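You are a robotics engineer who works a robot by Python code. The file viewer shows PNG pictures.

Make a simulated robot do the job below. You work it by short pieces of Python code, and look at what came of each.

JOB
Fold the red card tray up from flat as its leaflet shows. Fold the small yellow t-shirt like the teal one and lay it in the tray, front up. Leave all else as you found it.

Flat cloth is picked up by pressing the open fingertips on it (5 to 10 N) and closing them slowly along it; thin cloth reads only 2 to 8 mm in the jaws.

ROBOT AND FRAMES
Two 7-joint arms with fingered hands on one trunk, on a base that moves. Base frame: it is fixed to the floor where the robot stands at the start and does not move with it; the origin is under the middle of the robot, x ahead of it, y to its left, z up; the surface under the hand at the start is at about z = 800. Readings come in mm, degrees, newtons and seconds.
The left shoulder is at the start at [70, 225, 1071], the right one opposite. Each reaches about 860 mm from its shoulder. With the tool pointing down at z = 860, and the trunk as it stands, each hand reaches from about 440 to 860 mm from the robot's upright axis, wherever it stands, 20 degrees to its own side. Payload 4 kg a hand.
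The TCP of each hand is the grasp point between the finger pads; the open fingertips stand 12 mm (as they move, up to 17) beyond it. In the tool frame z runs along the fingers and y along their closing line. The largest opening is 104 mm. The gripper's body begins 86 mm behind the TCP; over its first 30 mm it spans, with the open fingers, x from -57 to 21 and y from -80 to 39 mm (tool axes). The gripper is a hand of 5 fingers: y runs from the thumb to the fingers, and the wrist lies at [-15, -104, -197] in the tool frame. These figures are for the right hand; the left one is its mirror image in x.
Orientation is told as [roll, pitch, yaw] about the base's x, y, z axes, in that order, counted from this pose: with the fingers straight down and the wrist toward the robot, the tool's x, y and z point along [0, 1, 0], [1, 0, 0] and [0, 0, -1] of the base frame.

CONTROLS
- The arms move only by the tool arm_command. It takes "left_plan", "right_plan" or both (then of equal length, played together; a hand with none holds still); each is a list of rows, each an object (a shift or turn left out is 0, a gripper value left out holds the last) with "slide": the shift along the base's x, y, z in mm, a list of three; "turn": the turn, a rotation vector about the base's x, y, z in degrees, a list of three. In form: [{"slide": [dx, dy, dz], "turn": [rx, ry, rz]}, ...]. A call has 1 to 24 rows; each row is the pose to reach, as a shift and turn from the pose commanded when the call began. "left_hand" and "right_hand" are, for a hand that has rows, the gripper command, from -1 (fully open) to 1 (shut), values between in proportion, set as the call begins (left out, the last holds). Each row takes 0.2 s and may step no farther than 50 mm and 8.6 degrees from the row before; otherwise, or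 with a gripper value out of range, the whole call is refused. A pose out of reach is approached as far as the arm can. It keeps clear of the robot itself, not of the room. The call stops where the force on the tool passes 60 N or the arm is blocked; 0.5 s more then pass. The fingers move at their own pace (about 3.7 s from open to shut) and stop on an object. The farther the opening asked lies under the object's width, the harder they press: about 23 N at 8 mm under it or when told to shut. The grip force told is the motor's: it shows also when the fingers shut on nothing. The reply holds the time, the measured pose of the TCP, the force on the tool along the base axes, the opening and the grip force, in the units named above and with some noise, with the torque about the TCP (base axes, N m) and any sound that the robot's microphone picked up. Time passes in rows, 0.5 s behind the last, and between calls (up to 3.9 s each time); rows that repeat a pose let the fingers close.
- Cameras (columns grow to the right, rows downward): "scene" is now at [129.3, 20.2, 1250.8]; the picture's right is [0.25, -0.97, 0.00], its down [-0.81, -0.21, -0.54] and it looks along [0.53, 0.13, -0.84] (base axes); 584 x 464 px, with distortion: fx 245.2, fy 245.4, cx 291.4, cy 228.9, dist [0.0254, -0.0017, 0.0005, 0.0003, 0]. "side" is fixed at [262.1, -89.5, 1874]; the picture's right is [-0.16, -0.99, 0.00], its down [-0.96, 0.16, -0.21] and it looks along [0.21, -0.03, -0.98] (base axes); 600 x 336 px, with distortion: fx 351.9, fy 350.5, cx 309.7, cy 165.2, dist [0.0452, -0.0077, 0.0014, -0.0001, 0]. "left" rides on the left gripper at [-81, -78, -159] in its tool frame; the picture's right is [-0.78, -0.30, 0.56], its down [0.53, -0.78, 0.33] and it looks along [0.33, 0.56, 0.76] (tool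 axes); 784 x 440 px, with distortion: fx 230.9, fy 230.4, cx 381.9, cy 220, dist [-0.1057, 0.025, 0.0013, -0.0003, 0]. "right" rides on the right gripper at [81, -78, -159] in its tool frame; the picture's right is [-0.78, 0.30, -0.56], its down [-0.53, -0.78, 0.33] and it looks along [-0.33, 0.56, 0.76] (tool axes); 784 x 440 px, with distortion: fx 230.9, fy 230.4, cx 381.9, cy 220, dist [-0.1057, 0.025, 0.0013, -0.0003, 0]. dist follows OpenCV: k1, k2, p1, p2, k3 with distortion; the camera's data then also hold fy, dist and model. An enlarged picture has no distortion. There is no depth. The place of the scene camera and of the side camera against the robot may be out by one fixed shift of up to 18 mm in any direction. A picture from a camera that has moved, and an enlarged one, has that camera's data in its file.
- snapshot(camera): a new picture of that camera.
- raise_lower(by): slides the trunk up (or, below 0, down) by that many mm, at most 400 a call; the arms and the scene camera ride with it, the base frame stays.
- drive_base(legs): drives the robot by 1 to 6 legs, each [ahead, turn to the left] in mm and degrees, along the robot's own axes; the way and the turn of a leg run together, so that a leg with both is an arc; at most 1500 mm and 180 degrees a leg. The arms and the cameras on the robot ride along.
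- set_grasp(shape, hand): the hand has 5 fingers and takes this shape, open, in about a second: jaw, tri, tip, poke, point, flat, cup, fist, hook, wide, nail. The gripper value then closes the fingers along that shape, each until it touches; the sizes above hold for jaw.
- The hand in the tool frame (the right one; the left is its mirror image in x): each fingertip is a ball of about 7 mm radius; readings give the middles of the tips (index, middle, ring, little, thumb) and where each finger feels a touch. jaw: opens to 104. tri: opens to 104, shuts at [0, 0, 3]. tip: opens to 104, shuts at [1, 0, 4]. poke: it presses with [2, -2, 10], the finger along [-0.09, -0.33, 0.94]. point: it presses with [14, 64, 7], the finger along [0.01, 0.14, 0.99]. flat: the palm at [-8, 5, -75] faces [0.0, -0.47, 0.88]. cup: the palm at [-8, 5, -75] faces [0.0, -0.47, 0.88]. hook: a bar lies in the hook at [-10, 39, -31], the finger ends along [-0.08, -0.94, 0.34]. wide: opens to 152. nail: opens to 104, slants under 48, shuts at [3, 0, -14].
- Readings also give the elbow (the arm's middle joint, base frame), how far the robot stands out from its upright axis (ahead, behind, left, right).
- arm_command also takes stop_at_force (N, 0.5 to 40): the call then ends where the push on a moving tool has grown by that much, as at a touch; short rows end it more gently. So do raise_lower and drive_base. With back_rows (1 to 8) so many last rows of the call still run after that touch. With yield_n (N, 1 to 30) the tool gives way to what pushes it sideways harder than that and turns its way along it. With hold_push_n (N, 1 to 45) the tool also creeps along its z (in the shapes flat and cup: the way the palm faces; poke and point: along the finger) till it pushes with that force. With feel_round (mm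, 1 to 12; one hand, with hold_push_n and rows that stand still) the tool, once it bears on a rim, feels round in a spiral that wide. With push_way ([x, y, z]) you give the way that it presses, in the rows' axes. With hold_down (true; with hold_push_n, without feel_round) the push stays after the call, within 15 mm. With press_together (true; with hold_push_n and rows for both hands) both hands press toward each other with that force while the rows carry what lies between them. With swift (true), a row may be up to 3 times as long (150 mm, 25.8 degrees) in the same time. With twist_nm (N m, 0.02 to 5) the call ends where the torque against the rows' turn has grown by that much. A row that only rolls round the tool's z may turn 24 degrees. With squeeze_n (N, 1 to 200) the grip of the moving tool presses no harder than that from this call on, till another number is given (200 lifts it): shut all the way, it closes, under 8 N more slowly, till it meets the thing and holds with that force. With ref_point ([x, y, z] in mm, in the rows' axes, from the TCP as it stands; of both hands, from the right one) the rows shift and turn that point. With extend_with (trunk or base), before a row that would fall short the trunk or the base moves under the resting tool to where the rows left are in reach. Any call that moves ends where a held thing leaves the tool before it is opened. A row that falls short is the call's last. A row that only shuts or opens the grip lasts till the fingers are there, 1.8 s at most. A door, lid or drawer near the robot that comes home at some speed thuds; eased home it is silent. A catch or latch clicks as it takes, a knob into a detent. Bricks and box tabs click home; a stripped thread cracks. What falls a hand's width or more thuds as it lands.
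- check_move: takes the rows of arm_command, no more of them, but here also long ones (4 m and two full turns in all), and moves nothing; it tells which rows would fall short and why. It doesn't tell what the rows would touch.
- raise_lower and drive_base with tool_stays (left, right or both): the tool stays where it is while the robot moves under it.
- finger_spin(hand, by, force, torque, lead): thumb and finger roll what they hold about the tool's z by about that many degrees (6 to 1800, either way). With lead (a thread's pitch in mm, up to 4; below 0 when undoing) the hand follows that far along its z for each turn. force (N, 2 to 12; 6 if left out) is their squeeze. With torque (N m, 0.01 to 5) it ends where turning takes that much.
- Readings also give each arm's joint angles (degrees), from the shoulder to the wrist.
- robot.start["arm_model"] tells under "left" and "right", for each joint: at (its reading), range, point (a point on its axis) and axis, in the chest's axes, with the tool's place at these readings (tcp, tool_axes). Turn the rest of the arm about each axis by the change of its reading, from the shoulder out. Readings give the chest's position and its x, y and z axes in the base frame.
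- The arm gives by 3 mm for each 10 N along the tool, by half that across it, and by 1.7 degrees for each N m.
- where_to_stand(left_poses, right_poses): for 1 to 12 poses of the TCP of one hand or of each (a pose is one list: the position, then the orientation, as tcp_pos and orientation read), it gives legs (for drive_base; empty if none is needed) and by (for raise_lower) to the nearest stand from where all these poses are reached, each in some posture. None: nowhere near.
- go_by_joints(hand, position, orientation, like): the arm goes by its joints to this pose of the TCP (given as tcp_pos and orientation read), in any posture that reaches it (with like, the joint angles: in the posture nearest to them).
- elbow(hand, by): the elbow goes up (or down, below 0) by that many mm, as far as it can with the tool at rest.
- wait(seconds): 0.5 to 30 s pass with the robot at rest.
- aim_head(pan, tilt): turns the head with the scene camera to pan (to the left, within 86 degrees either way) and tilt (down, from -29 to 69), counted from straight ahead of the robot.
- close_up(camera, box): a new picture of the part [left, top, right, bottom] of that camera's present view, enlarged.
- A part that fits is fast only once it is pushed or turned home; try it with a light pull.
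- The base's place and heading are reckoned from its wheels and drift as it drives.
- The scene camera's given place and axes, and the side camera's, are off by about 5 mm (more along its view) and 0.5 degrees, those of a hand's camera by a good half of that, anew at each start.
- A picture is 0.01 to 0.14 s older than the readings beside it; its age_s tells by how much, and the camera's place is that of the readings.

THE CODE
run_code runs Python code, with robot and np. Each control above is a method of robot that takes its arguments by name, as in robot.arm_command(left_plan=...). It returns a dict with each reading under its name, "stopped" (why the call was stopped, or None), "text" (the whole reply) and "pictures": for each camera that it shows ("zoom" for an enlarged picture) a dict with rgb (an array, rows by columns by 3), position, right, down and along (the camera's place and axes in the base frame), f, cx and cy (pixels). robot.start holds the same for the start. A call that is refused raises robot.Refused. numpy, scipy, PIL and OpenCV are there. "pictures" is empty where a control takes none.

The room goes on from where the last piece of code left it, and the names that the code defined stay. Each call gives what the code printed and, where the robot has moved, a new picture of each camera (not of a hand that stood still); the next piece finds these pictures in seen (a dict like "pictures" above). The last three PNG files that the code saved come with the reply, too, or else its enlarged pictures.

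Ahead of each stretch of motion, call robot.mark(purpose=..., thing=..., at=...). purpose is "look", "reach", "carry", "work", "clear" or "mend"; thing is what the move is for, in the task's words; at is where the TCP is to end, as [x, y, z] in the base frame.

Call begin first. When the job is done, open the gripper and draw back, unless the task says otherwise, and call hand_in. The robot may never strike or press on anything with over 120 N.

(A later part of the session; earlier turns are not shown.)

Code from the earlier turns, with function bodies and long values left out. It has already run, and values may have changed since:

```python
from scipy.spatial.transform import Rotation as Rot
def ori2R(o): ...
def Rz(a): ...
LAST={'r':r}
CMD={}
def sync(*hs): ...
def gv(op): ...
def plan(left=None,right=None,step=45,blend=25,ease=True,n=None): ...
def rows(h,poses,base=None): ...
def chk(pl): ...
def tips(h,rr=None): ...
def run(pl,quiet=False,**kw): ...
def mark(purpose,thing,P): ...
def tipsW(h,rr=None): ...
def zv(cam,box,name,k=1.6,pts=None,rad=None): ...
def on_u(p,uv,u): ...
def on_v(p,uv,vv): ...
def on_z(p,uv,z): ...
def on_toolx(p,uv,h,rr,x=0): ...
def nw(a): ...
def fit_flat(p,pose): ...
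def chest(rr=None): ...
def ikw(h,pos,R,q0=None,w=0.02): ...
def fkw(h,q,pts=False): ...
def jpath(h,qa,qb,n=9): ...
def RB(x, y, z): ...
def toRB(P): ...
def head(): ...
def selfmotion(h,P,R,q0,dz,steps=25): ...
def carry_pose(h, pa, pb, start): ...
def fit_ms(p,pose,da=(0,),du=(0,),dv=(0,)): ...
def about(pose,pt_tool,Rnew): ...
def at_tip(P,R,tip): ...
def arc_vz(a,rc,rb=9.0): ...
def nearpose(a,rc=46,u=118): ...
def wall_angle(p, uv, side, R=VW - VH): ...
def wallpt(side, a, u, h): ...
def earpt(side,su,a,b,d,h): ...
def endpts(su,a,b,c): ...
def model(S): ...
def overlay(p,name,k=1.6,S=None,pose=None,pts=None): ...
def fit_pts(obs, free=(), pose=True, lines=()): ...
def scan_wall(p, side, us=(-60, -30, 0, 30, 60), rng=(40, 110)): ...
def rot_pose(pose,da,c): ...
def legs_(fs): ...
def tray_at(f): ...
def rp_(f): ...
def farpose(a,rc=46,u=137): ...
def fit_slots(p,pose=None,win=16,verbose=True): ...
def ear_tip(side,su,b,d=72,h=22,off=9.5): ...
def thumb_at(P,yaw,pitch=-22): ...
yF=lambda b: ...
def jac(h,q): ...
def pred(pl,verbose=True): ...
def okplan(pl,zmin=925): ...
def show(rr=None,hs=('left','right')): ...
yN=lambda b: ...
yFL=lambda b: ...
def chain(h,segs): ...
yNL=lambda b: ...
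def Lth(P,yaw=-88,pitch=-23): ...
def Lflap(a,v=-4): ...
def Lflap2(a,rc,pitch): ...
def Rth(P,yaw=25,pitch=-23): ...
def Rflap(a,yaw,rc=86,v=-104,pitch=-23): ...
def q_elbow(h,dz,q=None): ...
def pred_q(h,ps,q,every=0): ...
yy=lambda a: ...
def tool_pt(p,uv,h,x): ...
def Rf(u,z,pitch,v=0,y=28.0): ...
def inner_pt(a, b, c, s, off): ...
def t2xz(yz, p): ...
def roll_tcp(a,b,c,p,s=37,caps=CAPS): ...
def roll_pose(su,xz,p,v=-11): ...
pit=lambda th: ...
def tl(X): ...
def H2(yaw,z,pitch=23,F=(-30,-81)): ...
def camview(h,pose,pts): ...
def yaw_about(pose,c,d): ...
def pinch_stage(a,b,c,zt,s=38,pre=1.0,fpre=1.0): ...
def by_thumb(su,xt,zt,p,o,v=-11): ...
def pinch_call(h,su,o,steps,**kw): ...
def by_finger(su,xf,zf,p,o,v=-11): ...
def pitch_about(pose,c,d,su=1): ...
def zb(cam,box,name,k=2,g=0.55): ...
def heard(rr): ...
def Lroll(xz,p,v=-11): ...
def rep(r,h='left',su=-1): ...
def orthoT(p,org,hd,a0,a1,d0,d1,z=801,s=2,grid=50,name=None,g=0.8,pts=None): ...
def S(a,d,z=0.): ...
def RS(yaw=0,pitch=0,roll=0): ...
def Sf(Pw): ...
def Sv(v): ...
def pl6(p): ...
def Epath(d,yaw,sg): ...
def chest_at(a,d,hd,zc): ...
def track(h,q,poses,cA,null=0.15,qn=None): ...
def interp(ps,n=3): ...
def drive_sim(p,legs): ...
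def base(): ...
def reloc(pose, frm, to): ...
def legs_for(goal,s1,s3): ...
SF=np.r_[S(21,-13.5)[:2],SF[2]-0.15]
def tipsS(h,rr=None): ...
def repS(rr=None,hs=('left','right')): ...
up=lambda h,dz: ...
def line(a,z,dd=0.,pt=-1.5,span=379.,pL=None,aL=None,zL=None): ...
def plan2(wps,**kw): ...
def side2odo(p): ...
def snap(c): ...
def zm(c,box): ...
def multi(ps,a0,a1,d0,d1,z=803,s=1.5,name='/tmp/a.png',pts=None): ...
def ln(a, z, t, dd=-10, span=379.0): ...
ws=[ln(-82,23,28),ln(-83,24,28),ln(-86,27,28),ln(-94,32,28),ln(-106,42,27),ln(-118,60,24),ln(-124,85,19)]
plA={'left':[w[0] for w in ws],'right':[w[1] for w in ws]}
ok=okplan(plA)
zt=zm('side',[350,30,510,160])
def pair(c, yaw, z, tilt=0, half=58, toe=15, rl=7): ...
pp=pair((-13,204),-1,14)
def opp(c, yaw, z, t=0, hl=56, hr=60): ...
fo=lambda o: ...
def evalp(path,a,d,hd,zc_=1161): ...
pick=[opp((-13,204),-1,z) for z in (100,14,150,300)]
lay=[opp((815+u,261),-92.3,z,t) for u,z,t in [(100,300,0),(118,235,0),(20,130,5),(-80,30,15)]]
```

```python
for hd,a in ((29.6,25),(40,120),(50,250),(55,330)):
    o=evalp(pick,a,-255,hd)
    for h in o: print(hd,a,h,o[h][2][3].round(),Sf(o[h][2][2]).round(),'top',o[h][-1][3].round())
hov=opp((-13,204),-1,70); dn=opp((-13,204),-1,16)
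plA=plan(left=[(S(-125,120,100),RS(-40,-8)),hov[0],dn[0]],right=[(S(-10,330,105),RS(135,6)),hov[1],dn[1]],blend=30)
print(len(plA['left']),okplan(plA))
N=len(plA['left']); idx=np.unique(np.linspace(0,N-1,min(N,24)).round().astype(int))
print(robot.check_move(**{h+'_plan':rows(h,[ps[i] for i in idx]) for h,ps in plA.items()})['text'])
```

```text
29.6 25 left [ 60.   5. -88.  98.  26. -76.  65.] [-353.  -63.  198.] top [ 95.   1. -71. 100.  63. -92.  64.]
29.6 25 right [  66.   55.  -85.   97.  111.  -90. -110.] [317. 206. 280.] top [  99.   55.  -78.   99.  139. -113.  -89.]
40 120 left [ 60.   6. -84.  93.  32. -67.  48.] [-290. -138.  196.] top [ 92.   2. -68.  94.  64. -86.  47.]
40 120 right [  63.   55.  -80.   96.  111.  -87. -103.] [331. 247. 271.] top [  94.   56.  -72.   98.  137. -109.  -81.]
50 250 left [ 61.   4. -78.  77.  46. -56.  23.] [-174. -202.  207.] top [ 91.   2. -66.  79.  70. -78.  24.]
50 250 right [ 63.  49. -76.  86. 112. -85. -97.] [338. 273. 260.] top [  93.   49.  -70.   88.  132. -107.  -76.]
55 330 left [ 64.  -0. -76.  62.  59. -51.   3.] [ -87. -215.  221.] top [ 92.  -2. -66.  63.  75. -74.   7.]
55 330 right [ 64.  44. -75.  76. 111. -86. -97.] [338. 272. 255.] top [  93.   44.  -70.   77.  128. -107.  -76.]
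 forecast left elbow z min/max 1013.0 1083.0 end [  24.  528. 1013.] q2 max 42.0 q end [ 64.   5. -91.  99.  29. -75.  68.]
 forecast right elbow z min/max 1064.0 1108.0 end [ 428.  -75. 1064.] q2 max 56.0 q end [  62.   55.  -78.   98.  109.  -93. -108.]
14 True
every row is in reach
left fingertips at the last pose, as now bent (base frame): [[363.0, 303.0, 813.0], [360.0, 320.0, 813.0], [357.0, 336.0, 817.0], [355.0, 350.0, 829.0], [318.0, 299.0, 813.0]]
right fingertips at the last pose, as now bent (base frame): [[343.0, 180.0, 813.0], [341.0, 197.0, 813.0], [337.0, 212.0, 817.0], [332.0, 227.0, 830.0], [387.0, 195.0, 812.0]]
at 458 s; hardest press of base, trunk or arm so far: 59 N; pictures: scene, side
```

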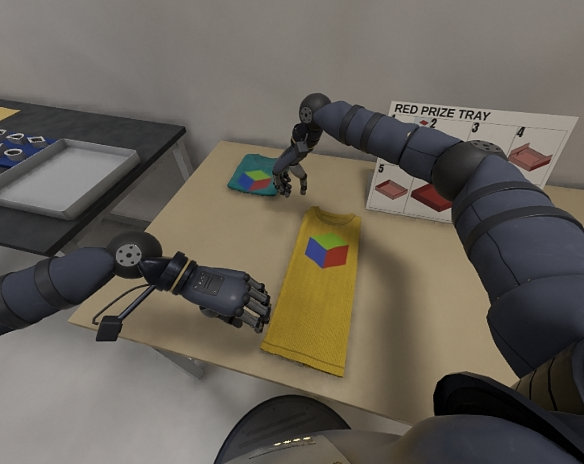

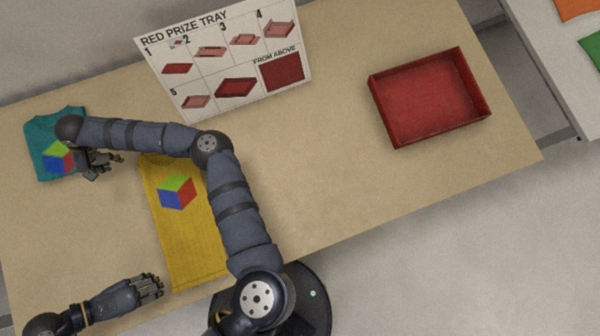

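```python
hov=opp((-13.5,204),-1,62); dn=opp((-13.5,204),-1,20)
plA=plan(left=[(S(-120,125,100),RS(-40,-8)),hov[0],dn[0]],right=[(S(-10,325,105),RS(135,6)),hov[1],dn[1]],blend=28)
ok=okplan(plA); print(len(plA['left']),ok)
if ok:
    mark('reach','yellow t-shirt, half line',dn[1][0])
    r=run(plA,quiet=True,left_hand=gv(54),right_hand=gv(54)); repS()
    if not r['stopped']:
        r=run({'right':[dn[1]]*4,'left':[dn[0]]*4},quiet=True,hold_push_n=8); repS()
    zb('left',[280,150,520,360],'/tmp/a.png',k=1.4,g=0.7); zb('right',[260,150,500,360],'/tmp/b.png',k=1.4,g=0.7); z1=zb('scene',[220,170,440,410],'/tmp/c.png',k=1.8,g=0.7)
```

```text
forecast left elbow z min/max 1014.0 1083.0 end [  24.  528. 1014.] q2 max 42.0 q end [ 65.   5. -90. 100.  29. -75.  68.]
 forecast right elbow z min/max 1065.0 1108.0 end [ 428.  -75. 1065.] q2 max 56.0 q end [  63.   55.  -78.   98.  110.  -93. -108.]
14 True
left tcp [-69.8 204.8  20.3] open 53.2 grip 0.1 F [-1.6  0.4 -0.8] idx [-63.1 238.6  17.7] mid [-79.8 238.5  17. ] th [-70.7 169.9  16.2] touch [] elb [-359.  -53.  212.]
right tcp [ 46.5 202.6  19.8] open 53.0 grip 0.1 F [ 0.   1.3 -1.2] idx [ 52.1 168.4  17. ] mid [ 34.  168.1  17.3] th [ 46.9 237.3  15.5] touch [] elb [321. 203. 265.]
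stop None []
left tcp [-69.3 205.   15. ] open 53.4 grip 0.1 F [-0.7  1.3  7.3] idx [-62.4 238.7  12.5] mid [-79.1 238.7  11.7] th [-70.2 170.1  10.9] touch [] elb [-358.  -55.  209.]
right tcp [ 46.3 202.9  14.7] open 53.3 grip 0.1 F [0.5 0.9 7.4] idx [ 51.8 168.7  11.6] mid [ 33.7 168.5  11.9] th [ 46.8 237.7  10.6] touch [] elb [320. 204. 263.]
stop None []
at 462 s; hardest press of base, trunk or arm so far: 59 N; pictures: scene, right, left, side, a.png, b.png, c.png
```

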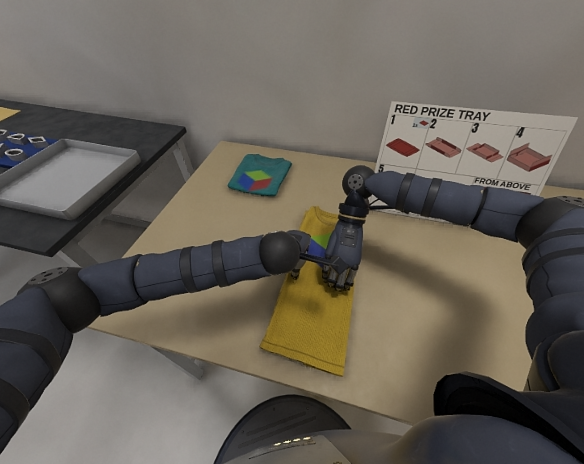

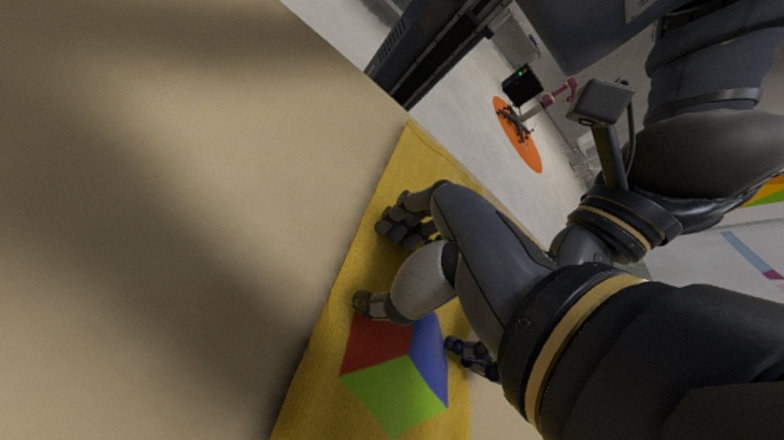

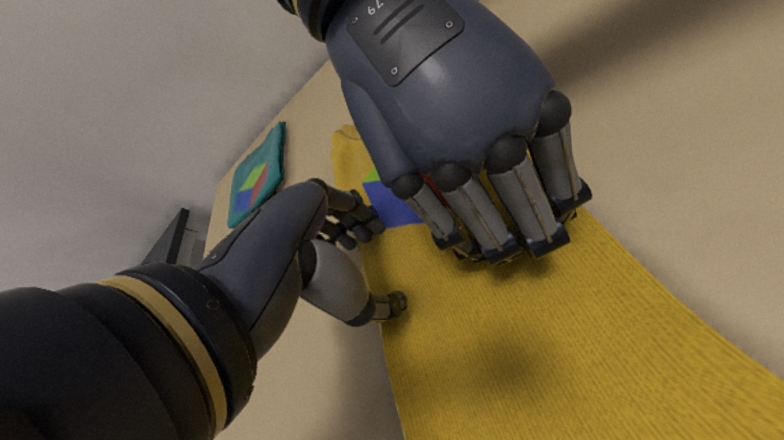

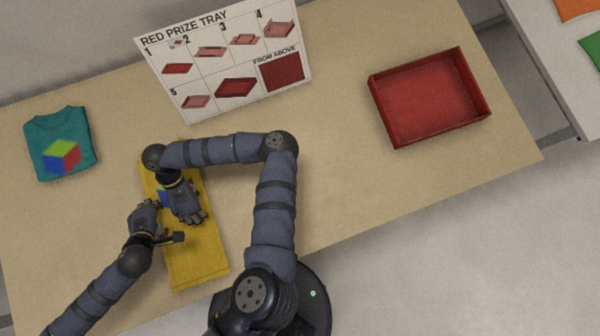

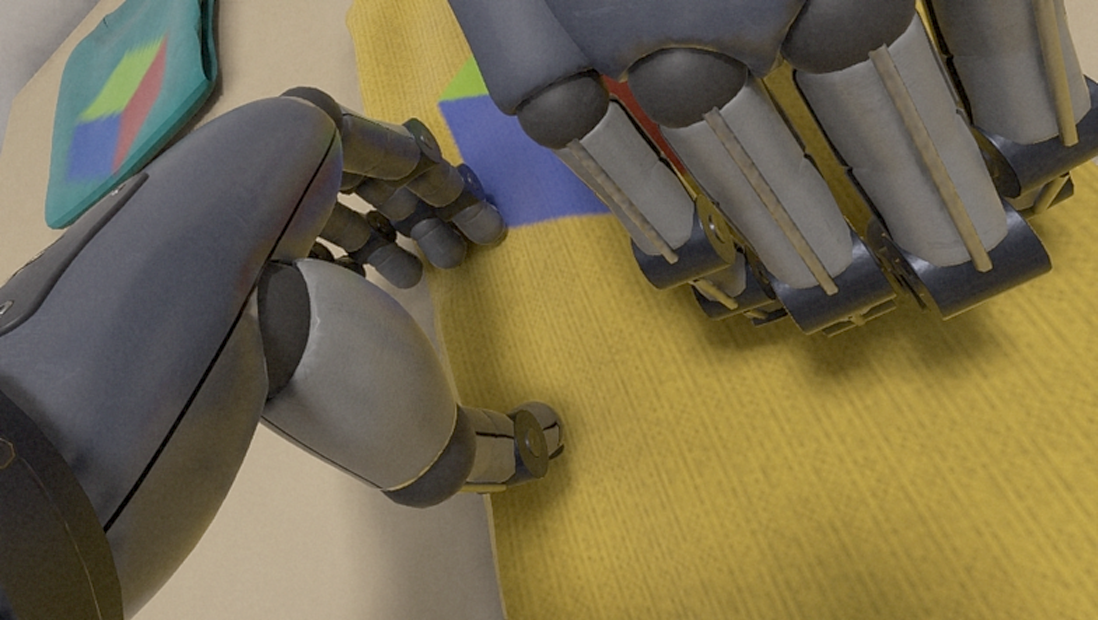

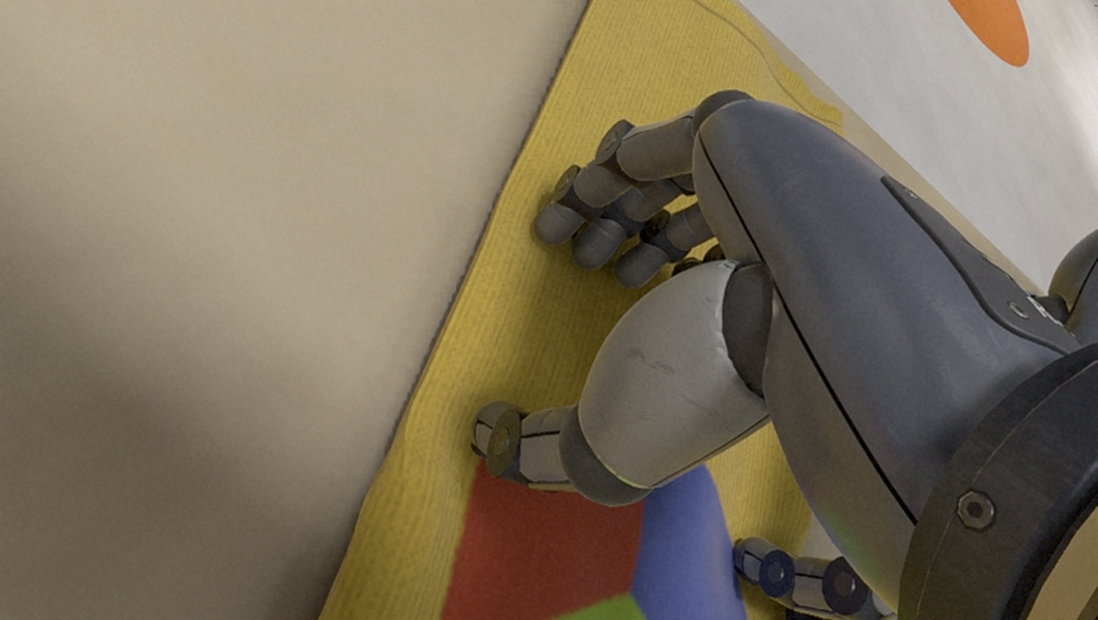

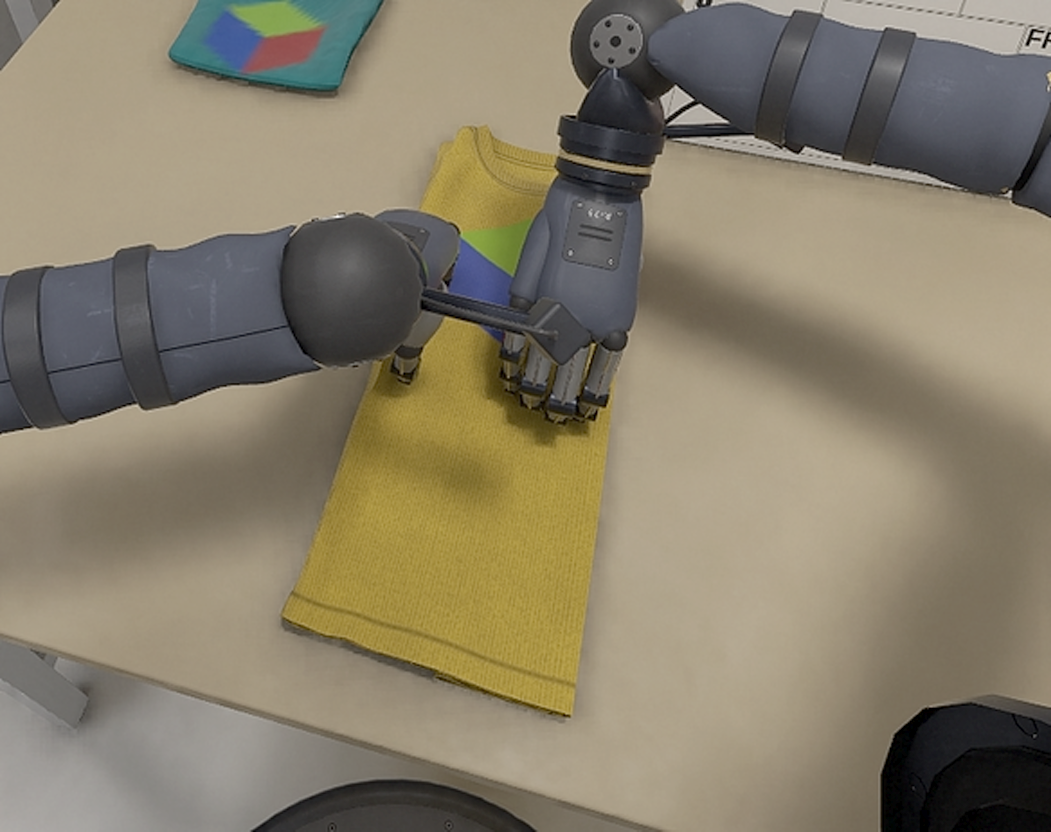

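```python
mark('work','yellow t-shirt: pinch up the half line',CMD['right'][0])
r=run({'right':[CMD['right']]*11,'left':[CMD['left']]*11},quiet=True,hold_push_n=8,left_hand=1.0,right_hand=1.0); repS()
zb('left',[280,150,520,360],'/tmp/a.png',k=1.4,g=0.7); zb('right',[260,150,500,360],'/tmp/b.png',k=1.4,g=0.7); z1=zb('scene',[220,170,440,410],'/tmp/c.png',k=1.8,g=0.7)
```

```text
left tcp [-69.4 205.   15.9] open 0.0 grip 22.9 F [-0.6  0.9  7.8] idx [-62.7 207.9  12.1] mid [-78.3 209.3  12. ] th [-69.6 191.3  10.9] touch [] elb [-359.  -54.  209.]
right tcp [ 45.2 203.1  15.2] open 0.0 grip 22.8 F [-1.9  1.7  7.6] idx [ 52.4 203.   11.7] mid [ 34.3 200.8  11.6] th [ 46.2 219.2  11.9] touch [] elb [320. 204. 262.]
stop None []
at 467 s; hardest press of base, trunk or arm so far: 59 N; pictures: scene, right, left, side, a.png, b.png, c.png
```

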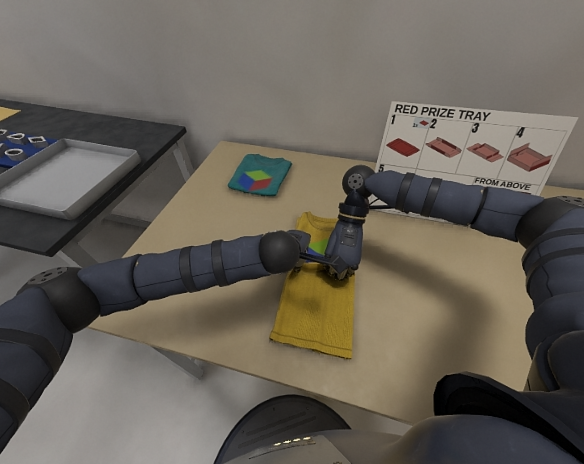

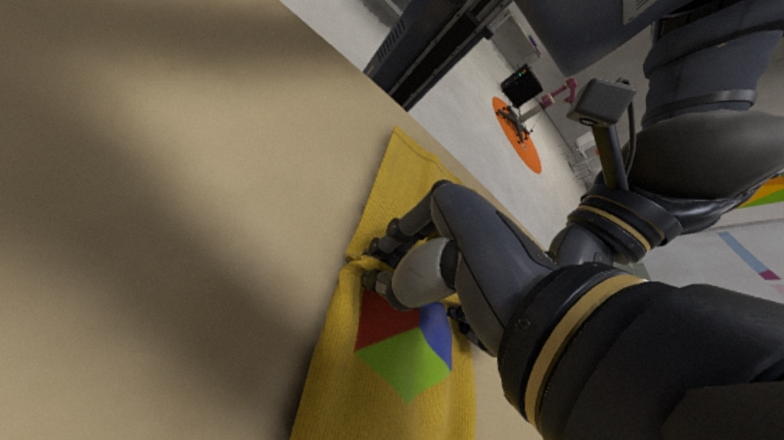

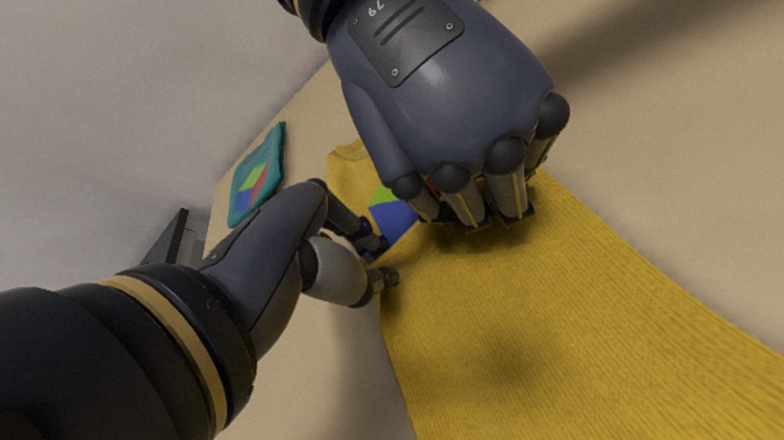

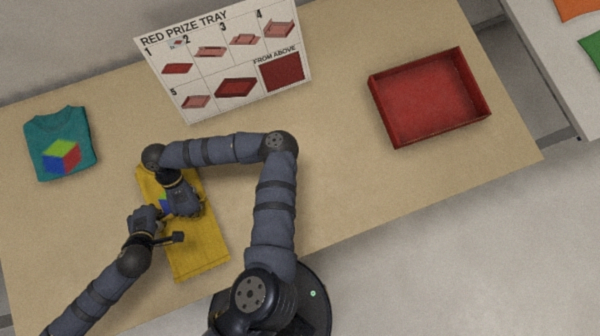

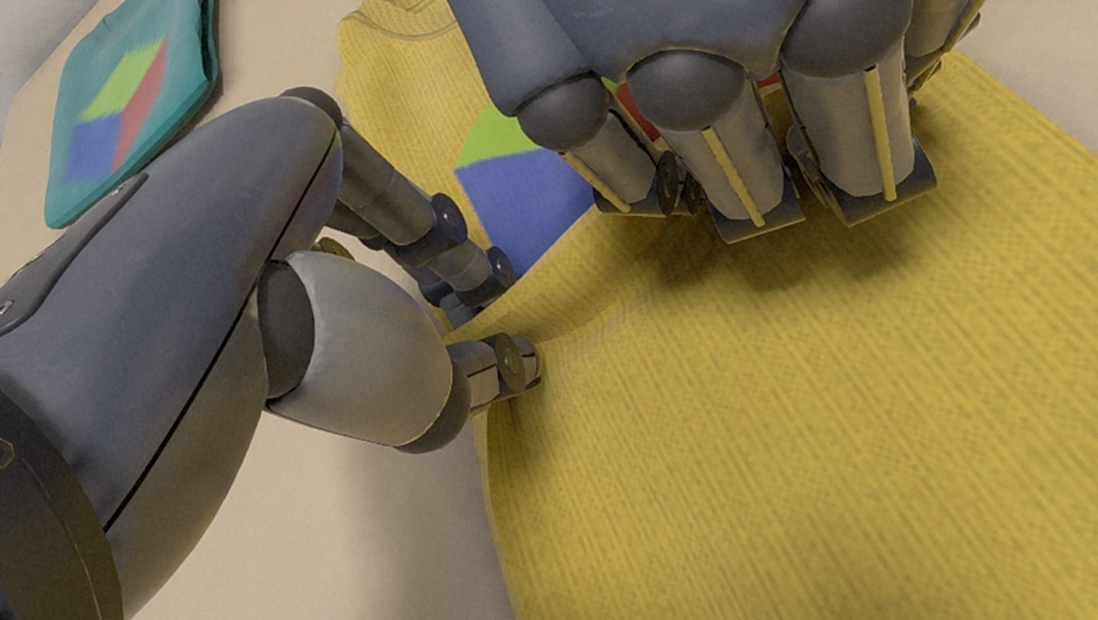

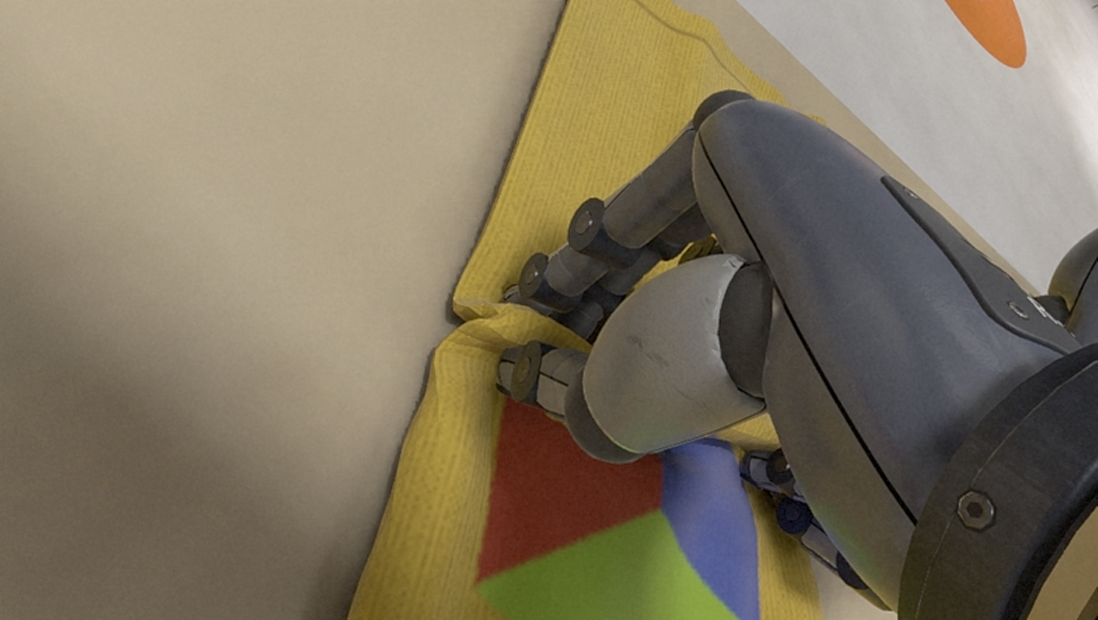

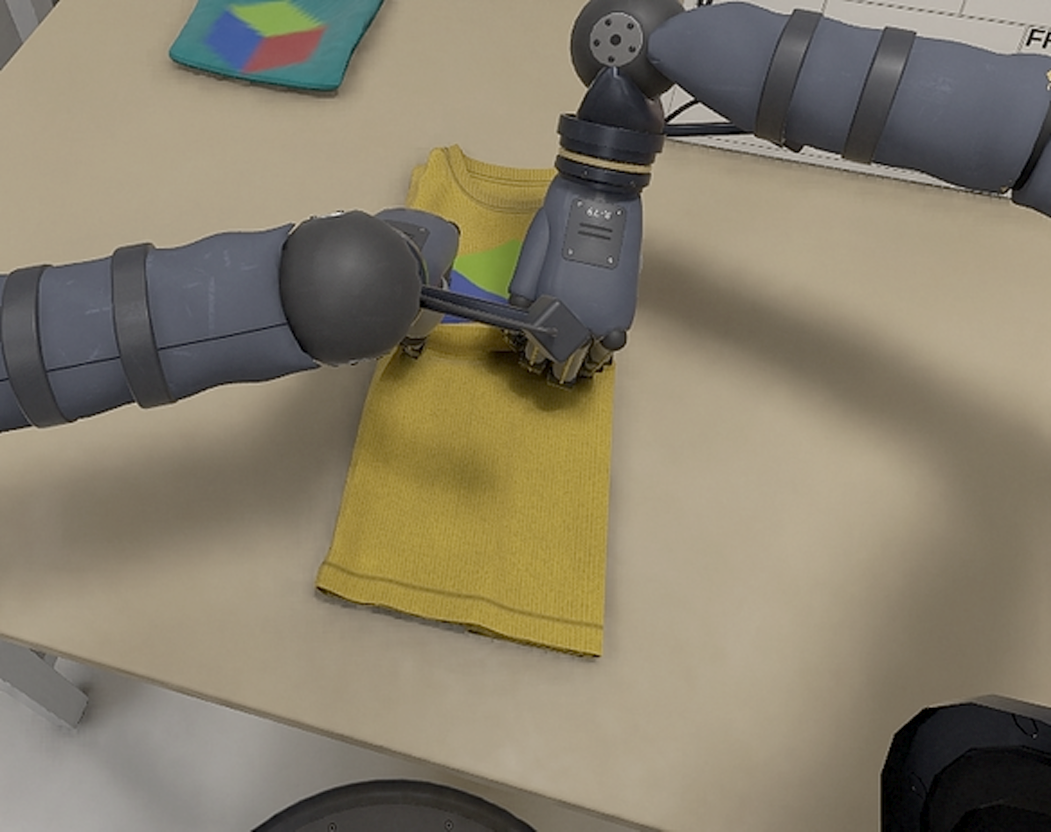

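```python
def pk(c,yaw,z,t=0,hl=56,hr=60,off=5.):
    # as opp, with each hand set back so that the two pinched ridges are in line
    Rb=Rz(SF[2]+yaw); C=S(c[0],c[1],z); ct,st=np.cos(np.radians(t)),np.sin(np.radians(t))
    o=Rb@np.array([off*ct,0,off*st])
    return (C+Rb@np.array([0,hl,0])+o,RS(yaw,-1.5-t)),(C+Rb@np.array([0,-hr,0])-o,RS(yaw+180,-1.5+t))
ws=[pk((-13.5,204),-1,z,off=o) for z,o in ((20,0.5),(30,1.5),(46,3),(66,4),(88,5),(106,5))]
plA={'left':[w[0] for w in ws],'right':[w[1] for w in ws]}
ok=okplan(plA); print(ok)
if ok:
    mark('work','yellow t-shirt: lift by the half line',plA['right'][-1][0])
    r=run(plA,quiet=True); repS()
    zb('left',[280,150,560,420],'/tmp/a.png',k=1.4,g=0.7); zb('right',[240,150,500,400],'/tmp/b.png',k=1.4,g=0.7); z1=zb('scene',[220,170,440,410],'/tmp/c.png',k=1.8,g=0.7)
```

```text
forecast left elbow z min/max 1011.0 1053.0 end [  39.  534. 1053.] q2 max 5.0 q end [ 71.   4. -83. 103.  38. -83.  65.]
 forecast right elbow z min/max 1065.0 1095.0 end [ 432.  -81. 1095.] q2 max 57.0 q end [  70.   57.  -74.  104.  117. -100. -100.]
True
left tcp [-69.5 210.5 101.2] open 0.0 grip 23.0 F [-0.6 -1.1 -2.2] idx [-62.9 213.3  97.4] mid [-78.5 215.   96.5] th [-69.8 196.8  96.3] touch [] elb [-361.  -36.  250.]
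right tcp [ 48.  198.1 102.2] open 0.0 grip 22.8 F [-0.1  0.  -0.7] idx [ 55.  197.1  98.2] mid [ 36.7 194.9  97.8] th [ 49.  214.2  98.8] touch [] elb [328. 208. 290.]
stop None []
at 469 s; hardest press of base, trunk or arm so far: 59 N; pictures: scene, right, left, side, a.png, b.png, c.png
```

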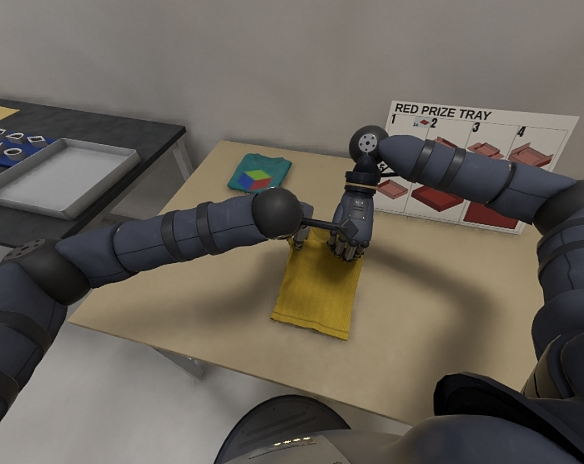

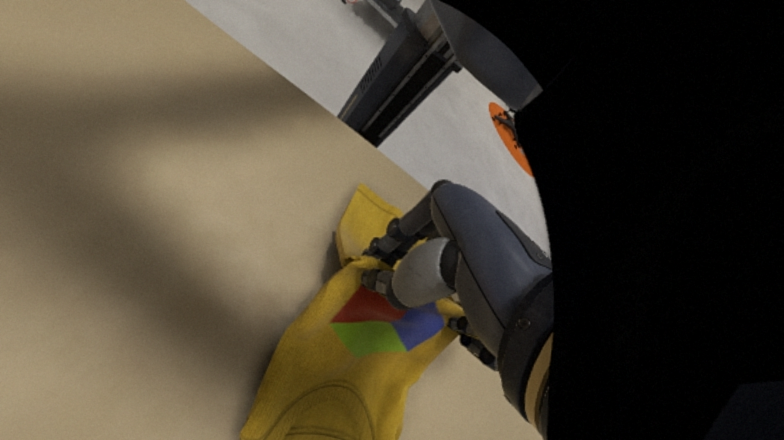

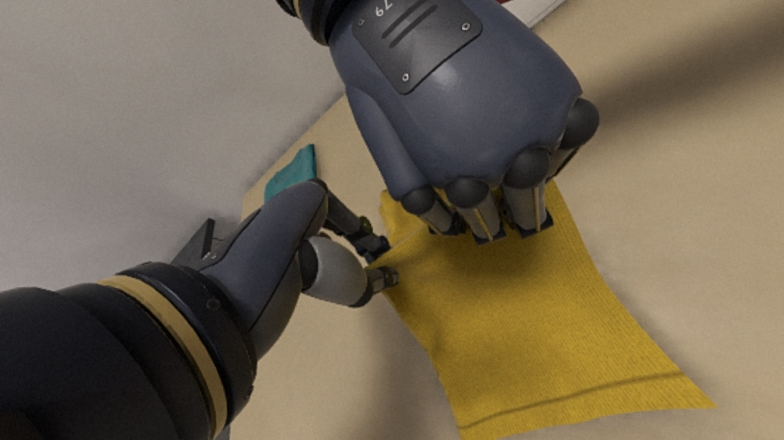

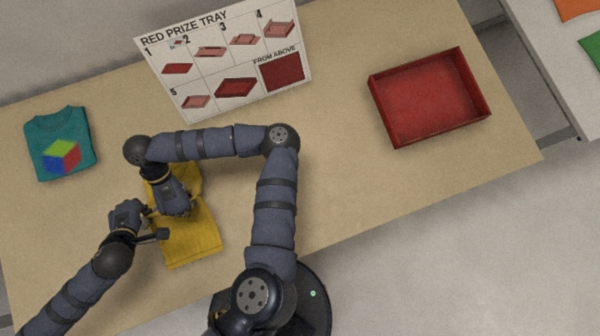

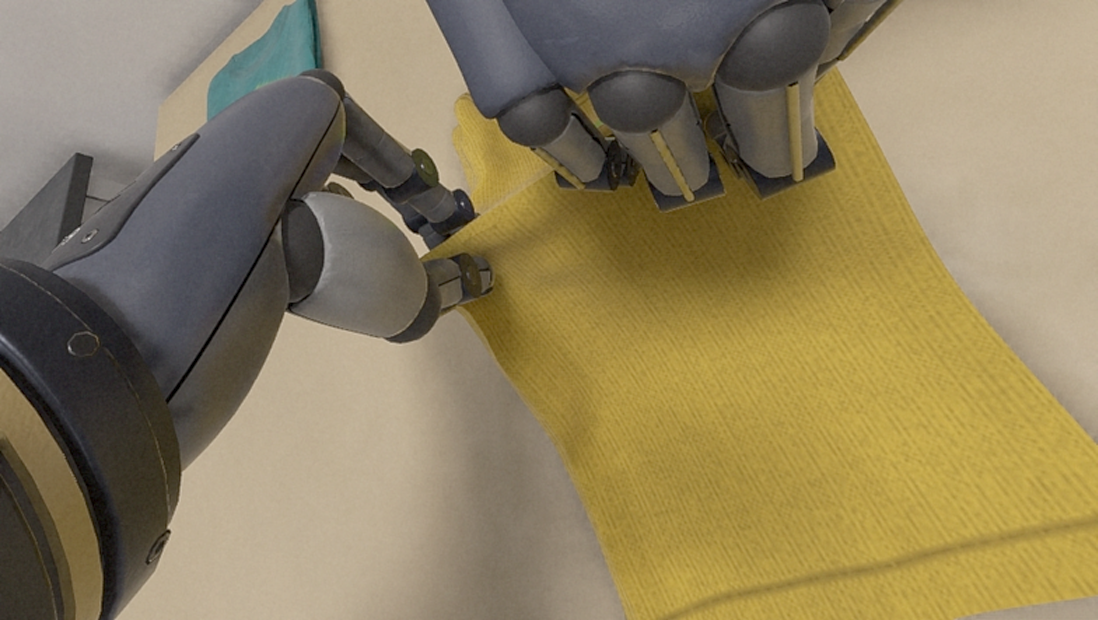

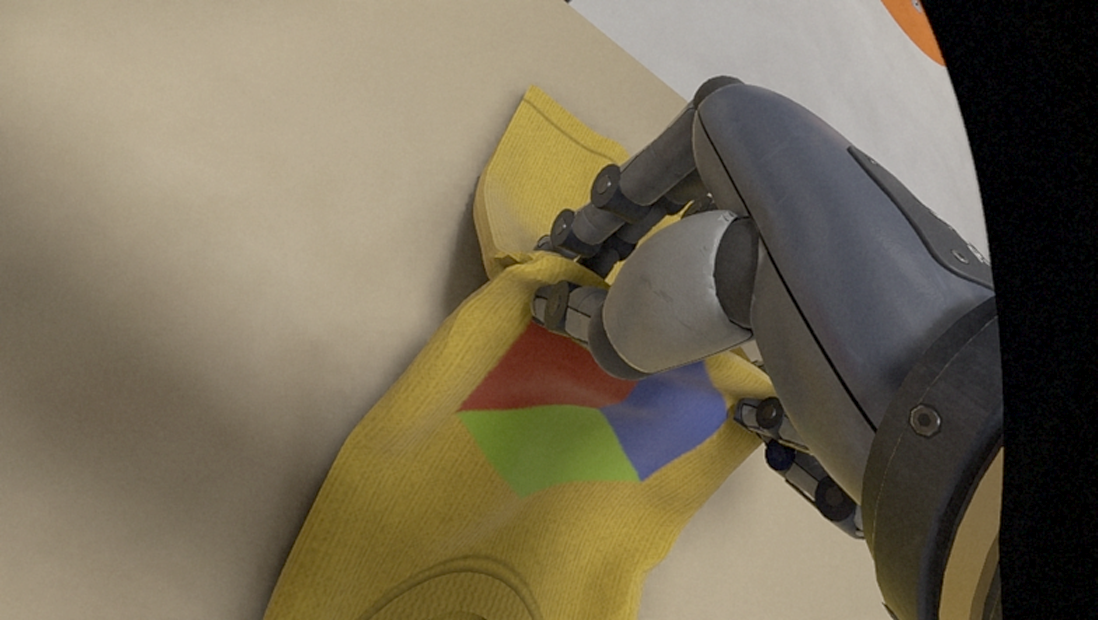

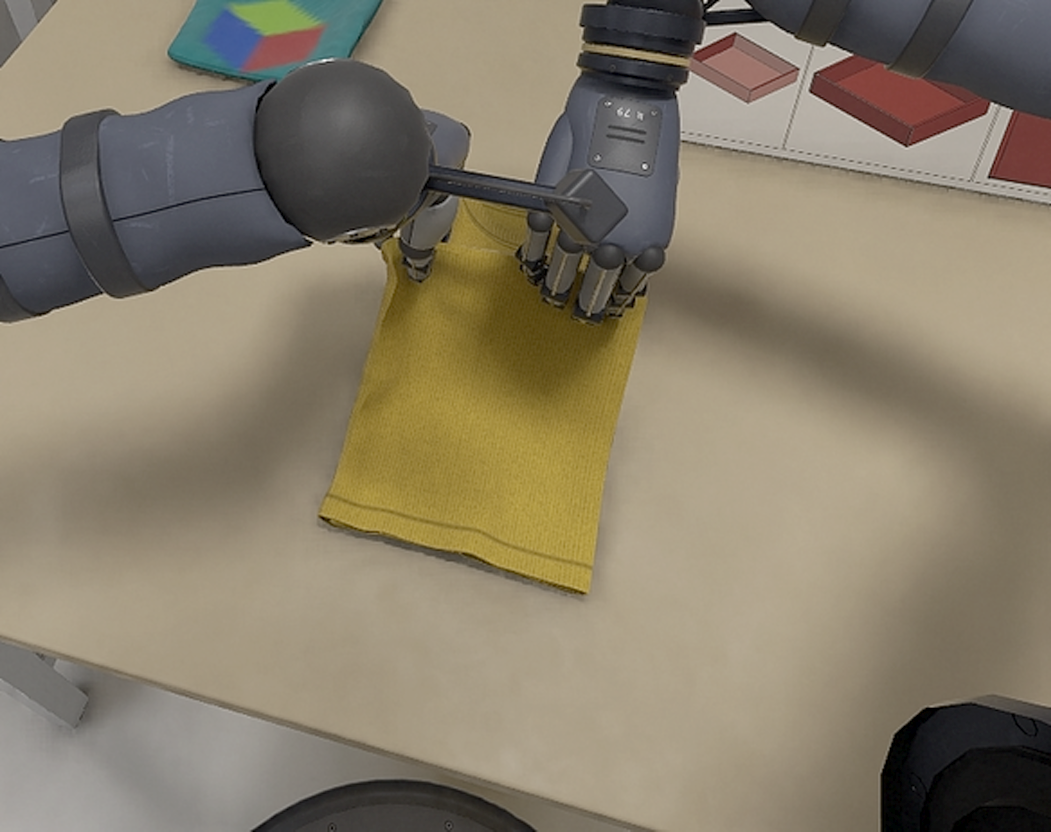

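```python
for hd,a in ((-30,610),(-25,640),(-20,660),(-15,700)):
    o=evalp(lay,a,-255,hd,1310); print('lay',hd,a,'R',fo(o['right']),'L',fo(o['left']), o['right'][0][3].round(), o['right'][-1][3].round())
keep={h:(CMD[h][0].copy(),CMD[h][1].copy()) for h in CMD}
mark('work','yellow t-shirt: lift by the half line',CMD['right'][0]+np.array([0,0,150]))
r=robot.raise_lower(by=150); LAST['r']=r; sync(); repS(); print(r['chest position'])
zb('left',[280,150,560,420],'/tmp/a.png',k=1.4,g=0.7); zb('right',[240,150,500,400],'/tmp/b.png',k=1.4,g=0.7); z1=zb('scene',[220,190,440,390],'/tmp/c.png',k=1.8,g=0.7)
```

```text
lay -30 610 R (0, 18, 1134, 54, 68) L (0, 38, 1086, 61, 75) [ 78.  21. -71.  68. 111. -87. -72.] [ 57.  -5. -87.  54.  81. -63. -63.]
lay -25 640 R (0, 22, 1129, 60, 78) L (0, 35, 1083, 60, 73) [ 76.  28. -70.  78. 110. -84. -65.] [ 56.  -1. -87.  60.  79. -62. -56.]
lay -20 660 R (0, 27, 1126, 65, 85) L (0, 30, 1081, 57, 69) [ 75.  34. -69.  85. 109. -81. -60.] [ 56.   4. -87.  65.  76. -61. -50.]
lay -15 700 R (0, 28, 1123, 68, 93) L (0, 29, 1083, 59, 68) [ 73.  39. -69.  93. 108. -77. -53.] [ 55.   5. -87.  68.  73. -60. -43.]
left tcp [-69.5 211.  249. ] open 0.0 grip 23.2 F [ 0.1 -0.3 -1.2] idx [-62.9 213.8 245.2] mid [-78.4 215.5 244.3] th [-69.8 197.3 244.1] touch [] elb [-361.  -36.  400.]
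right tcp [ 47.8 198.6 250.4] open 0.0 grip 22.5 F [ 0.4  1.  -1.3] idx [ 54.8 197.5 246.4] mid [ 36.5 195.4 246. ] th [ 48.8 214.6 247. ] touch [] elb [327. 208. 442.]
stop None []
[-87.0, 107.0, 1305.1]
at 473 s; hardest press of base, trunk or arm so far: 59 N; pictures: scene, right, left, side, a.png, b.png, c.png
```

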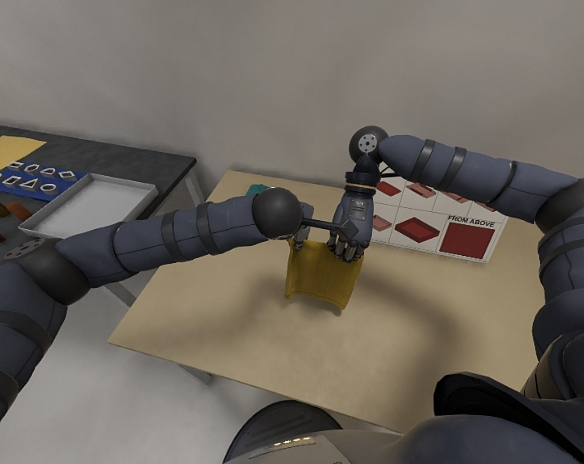

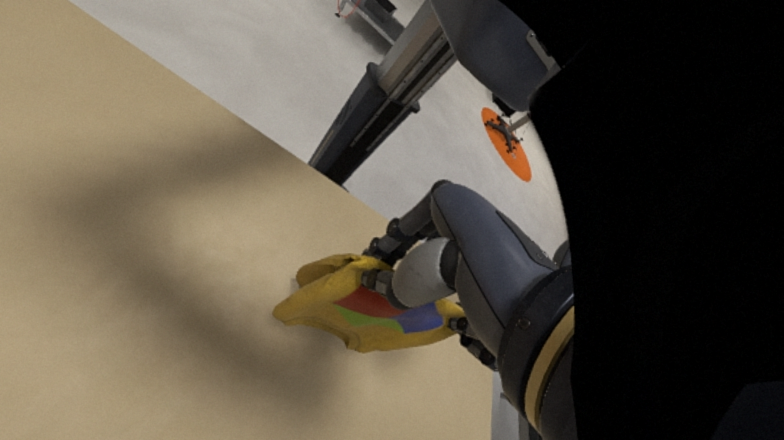

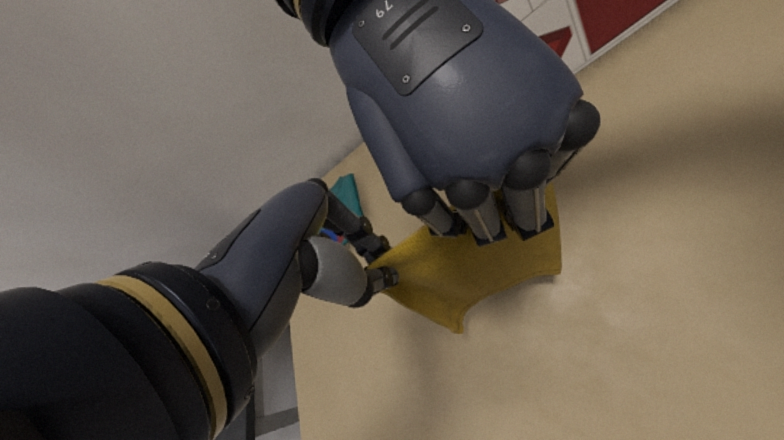

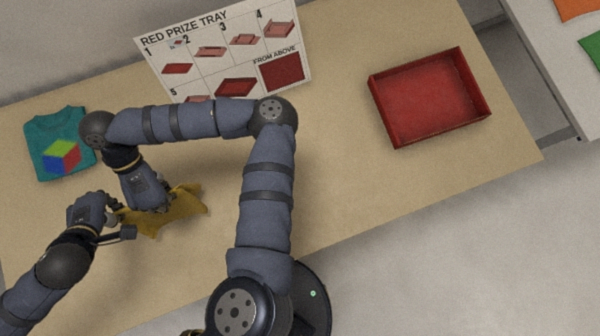

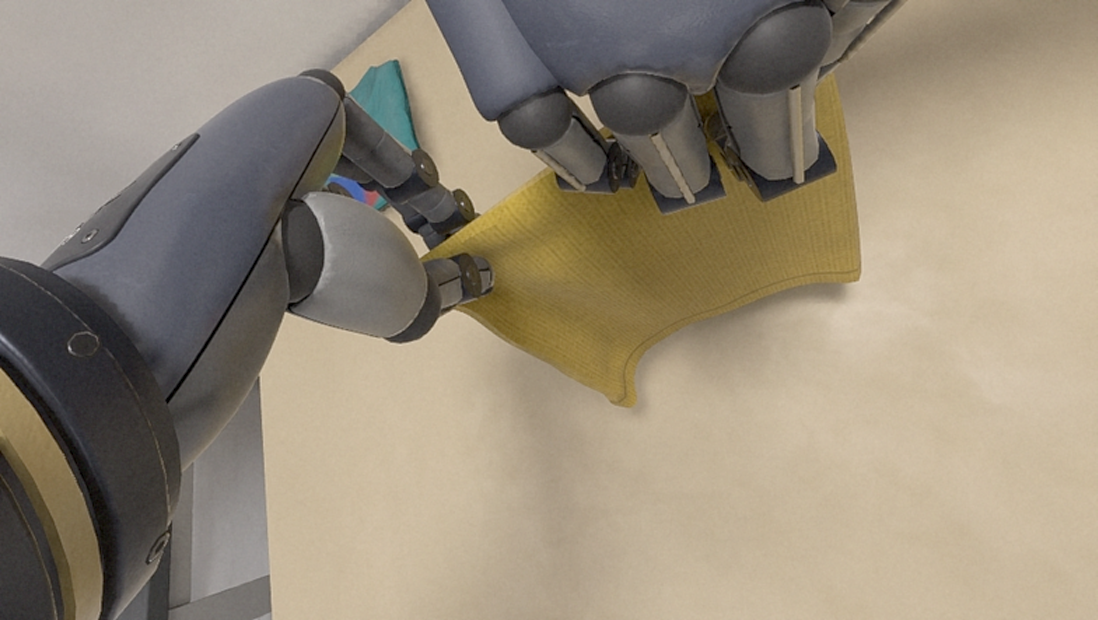

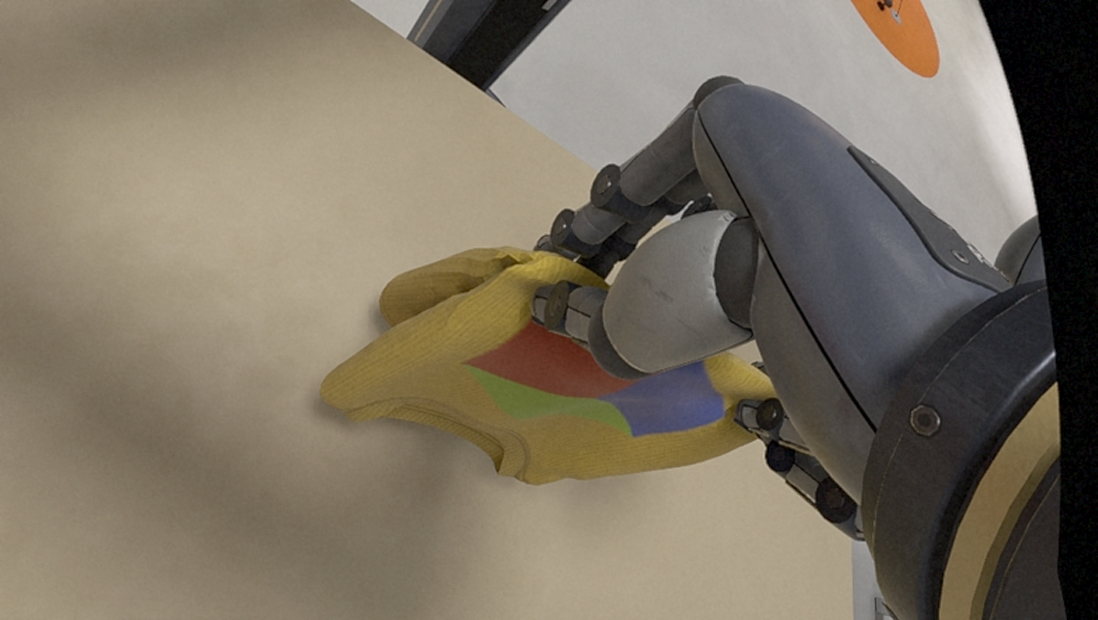

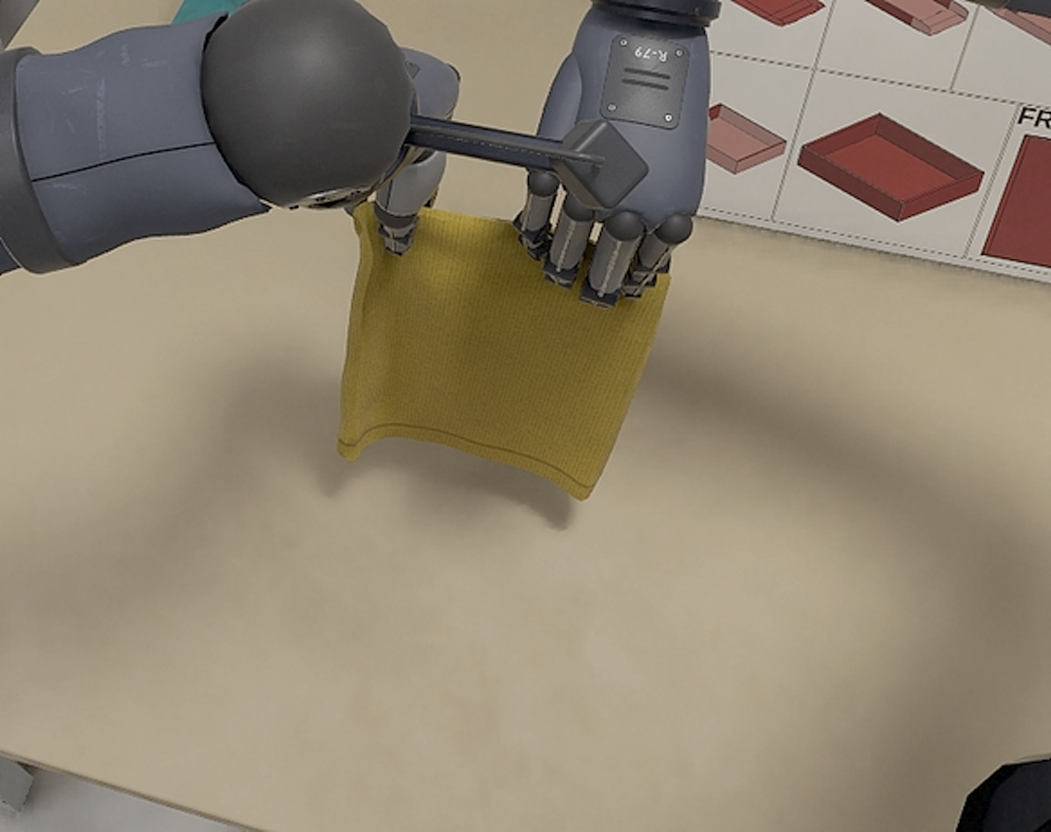

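```python
goalB=np.r_[S(700,-265)[:2],SF[2]-17]
yawc=-92.3+17+(base()[2]-SF[2]); print(yawc)
car=pk((-5,215),yawc,315)
mid=[pk((-13.5+8.5*f,204+11*f),-1+(yawc+1)*f**1.2,250+65*min(1,f*1.3)) for f in np.linspace(0,1,9)[1:]]
plA=plan2(mid,step=30,blend=0)
ok=okplan(plA); print(len(plA['left']),ok)
lay2=[pk((815+u,261-u*0.04),-92.3,z,t) for u,z,t in [(205,310,0),(200,235,0),(100,160,0),(0,90,5),(-85,32,12)]]
o=evalp(lay2,700,-265,-17,1305); print('R',fo(o['right']),'L',fo(o['left']))
for x in o['right']: print(x[3].round(),Sf(x[2]).round())
legs=legs_for(goalB,60,60); legs=[[float(a),float(b)] for a,b in legs]; tr=drive_sim(base(),legs); print(legs,'d range',Sf(np.c_[tr[:,:2],np.zeros(len(tr))])[:,1].max())
sw=np.array([Sf(reloc(car[0],base(),b)[0]) for b in tr]); print('L tcp max d',sw[:,1].max(),'end',sw[-1])
```

```text
-45.6
 forecast left elbow z min/max 1208.0 1244.0 end [  61.  527. 1244.] q2 max 5.0 q end [ 78.   0. -75.  83.  73. -65.   5.]
 forecast right elbow z min/max 1247.0 1276.0 end [ 411. -159. 1276.] q2 max 72.0 q end [ 72.  72. -69. 121. 120. -75. -59.]
7 True
R (0, 24, 1118, 62, 83) L (0, 13, 1088, 34, 65)
[ 76.  43. -68.  83. 113. -85. -66.] [1207.  -90.  451.]
[ 72.  43. -69.  82. 111. -82. -68.] [1205.  -93.  434.]
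[ 68.  42. -69.  81. 110. -80. -71.] [1201.  -95.  417.]
[ 65.  38. -71.  83. 105. -74. -67.] [1184.  -82.  396.]
[ 62.  32. -73.  83. 100. -69. -64.] [1161.  -67.  373.]
[ 60.  25. -76.  81.  93. -65. -59.] [1130.  -48.  355.]
[ 58.  18. -79.  77.  87. -62. -55.] [1090.  -29.  338.]
[ 57.  10. -82.  71.  81. -60. -51.] [1048.  -13.  327.]
[ 55.   1. -85.  62.  77. -59. -49.] [997.  -2. 318.]
[[60.0, 778.9], [-682.8, 0.0], [60.0, -825.6]] d range -253.15602159828248
L tcp max d 261.6308386445858 end [1028.96822745  135.78481742  315.        ]
at 473 s; hardest press of base, trunk or arm so far: 59 N; pictures: scene, side
```

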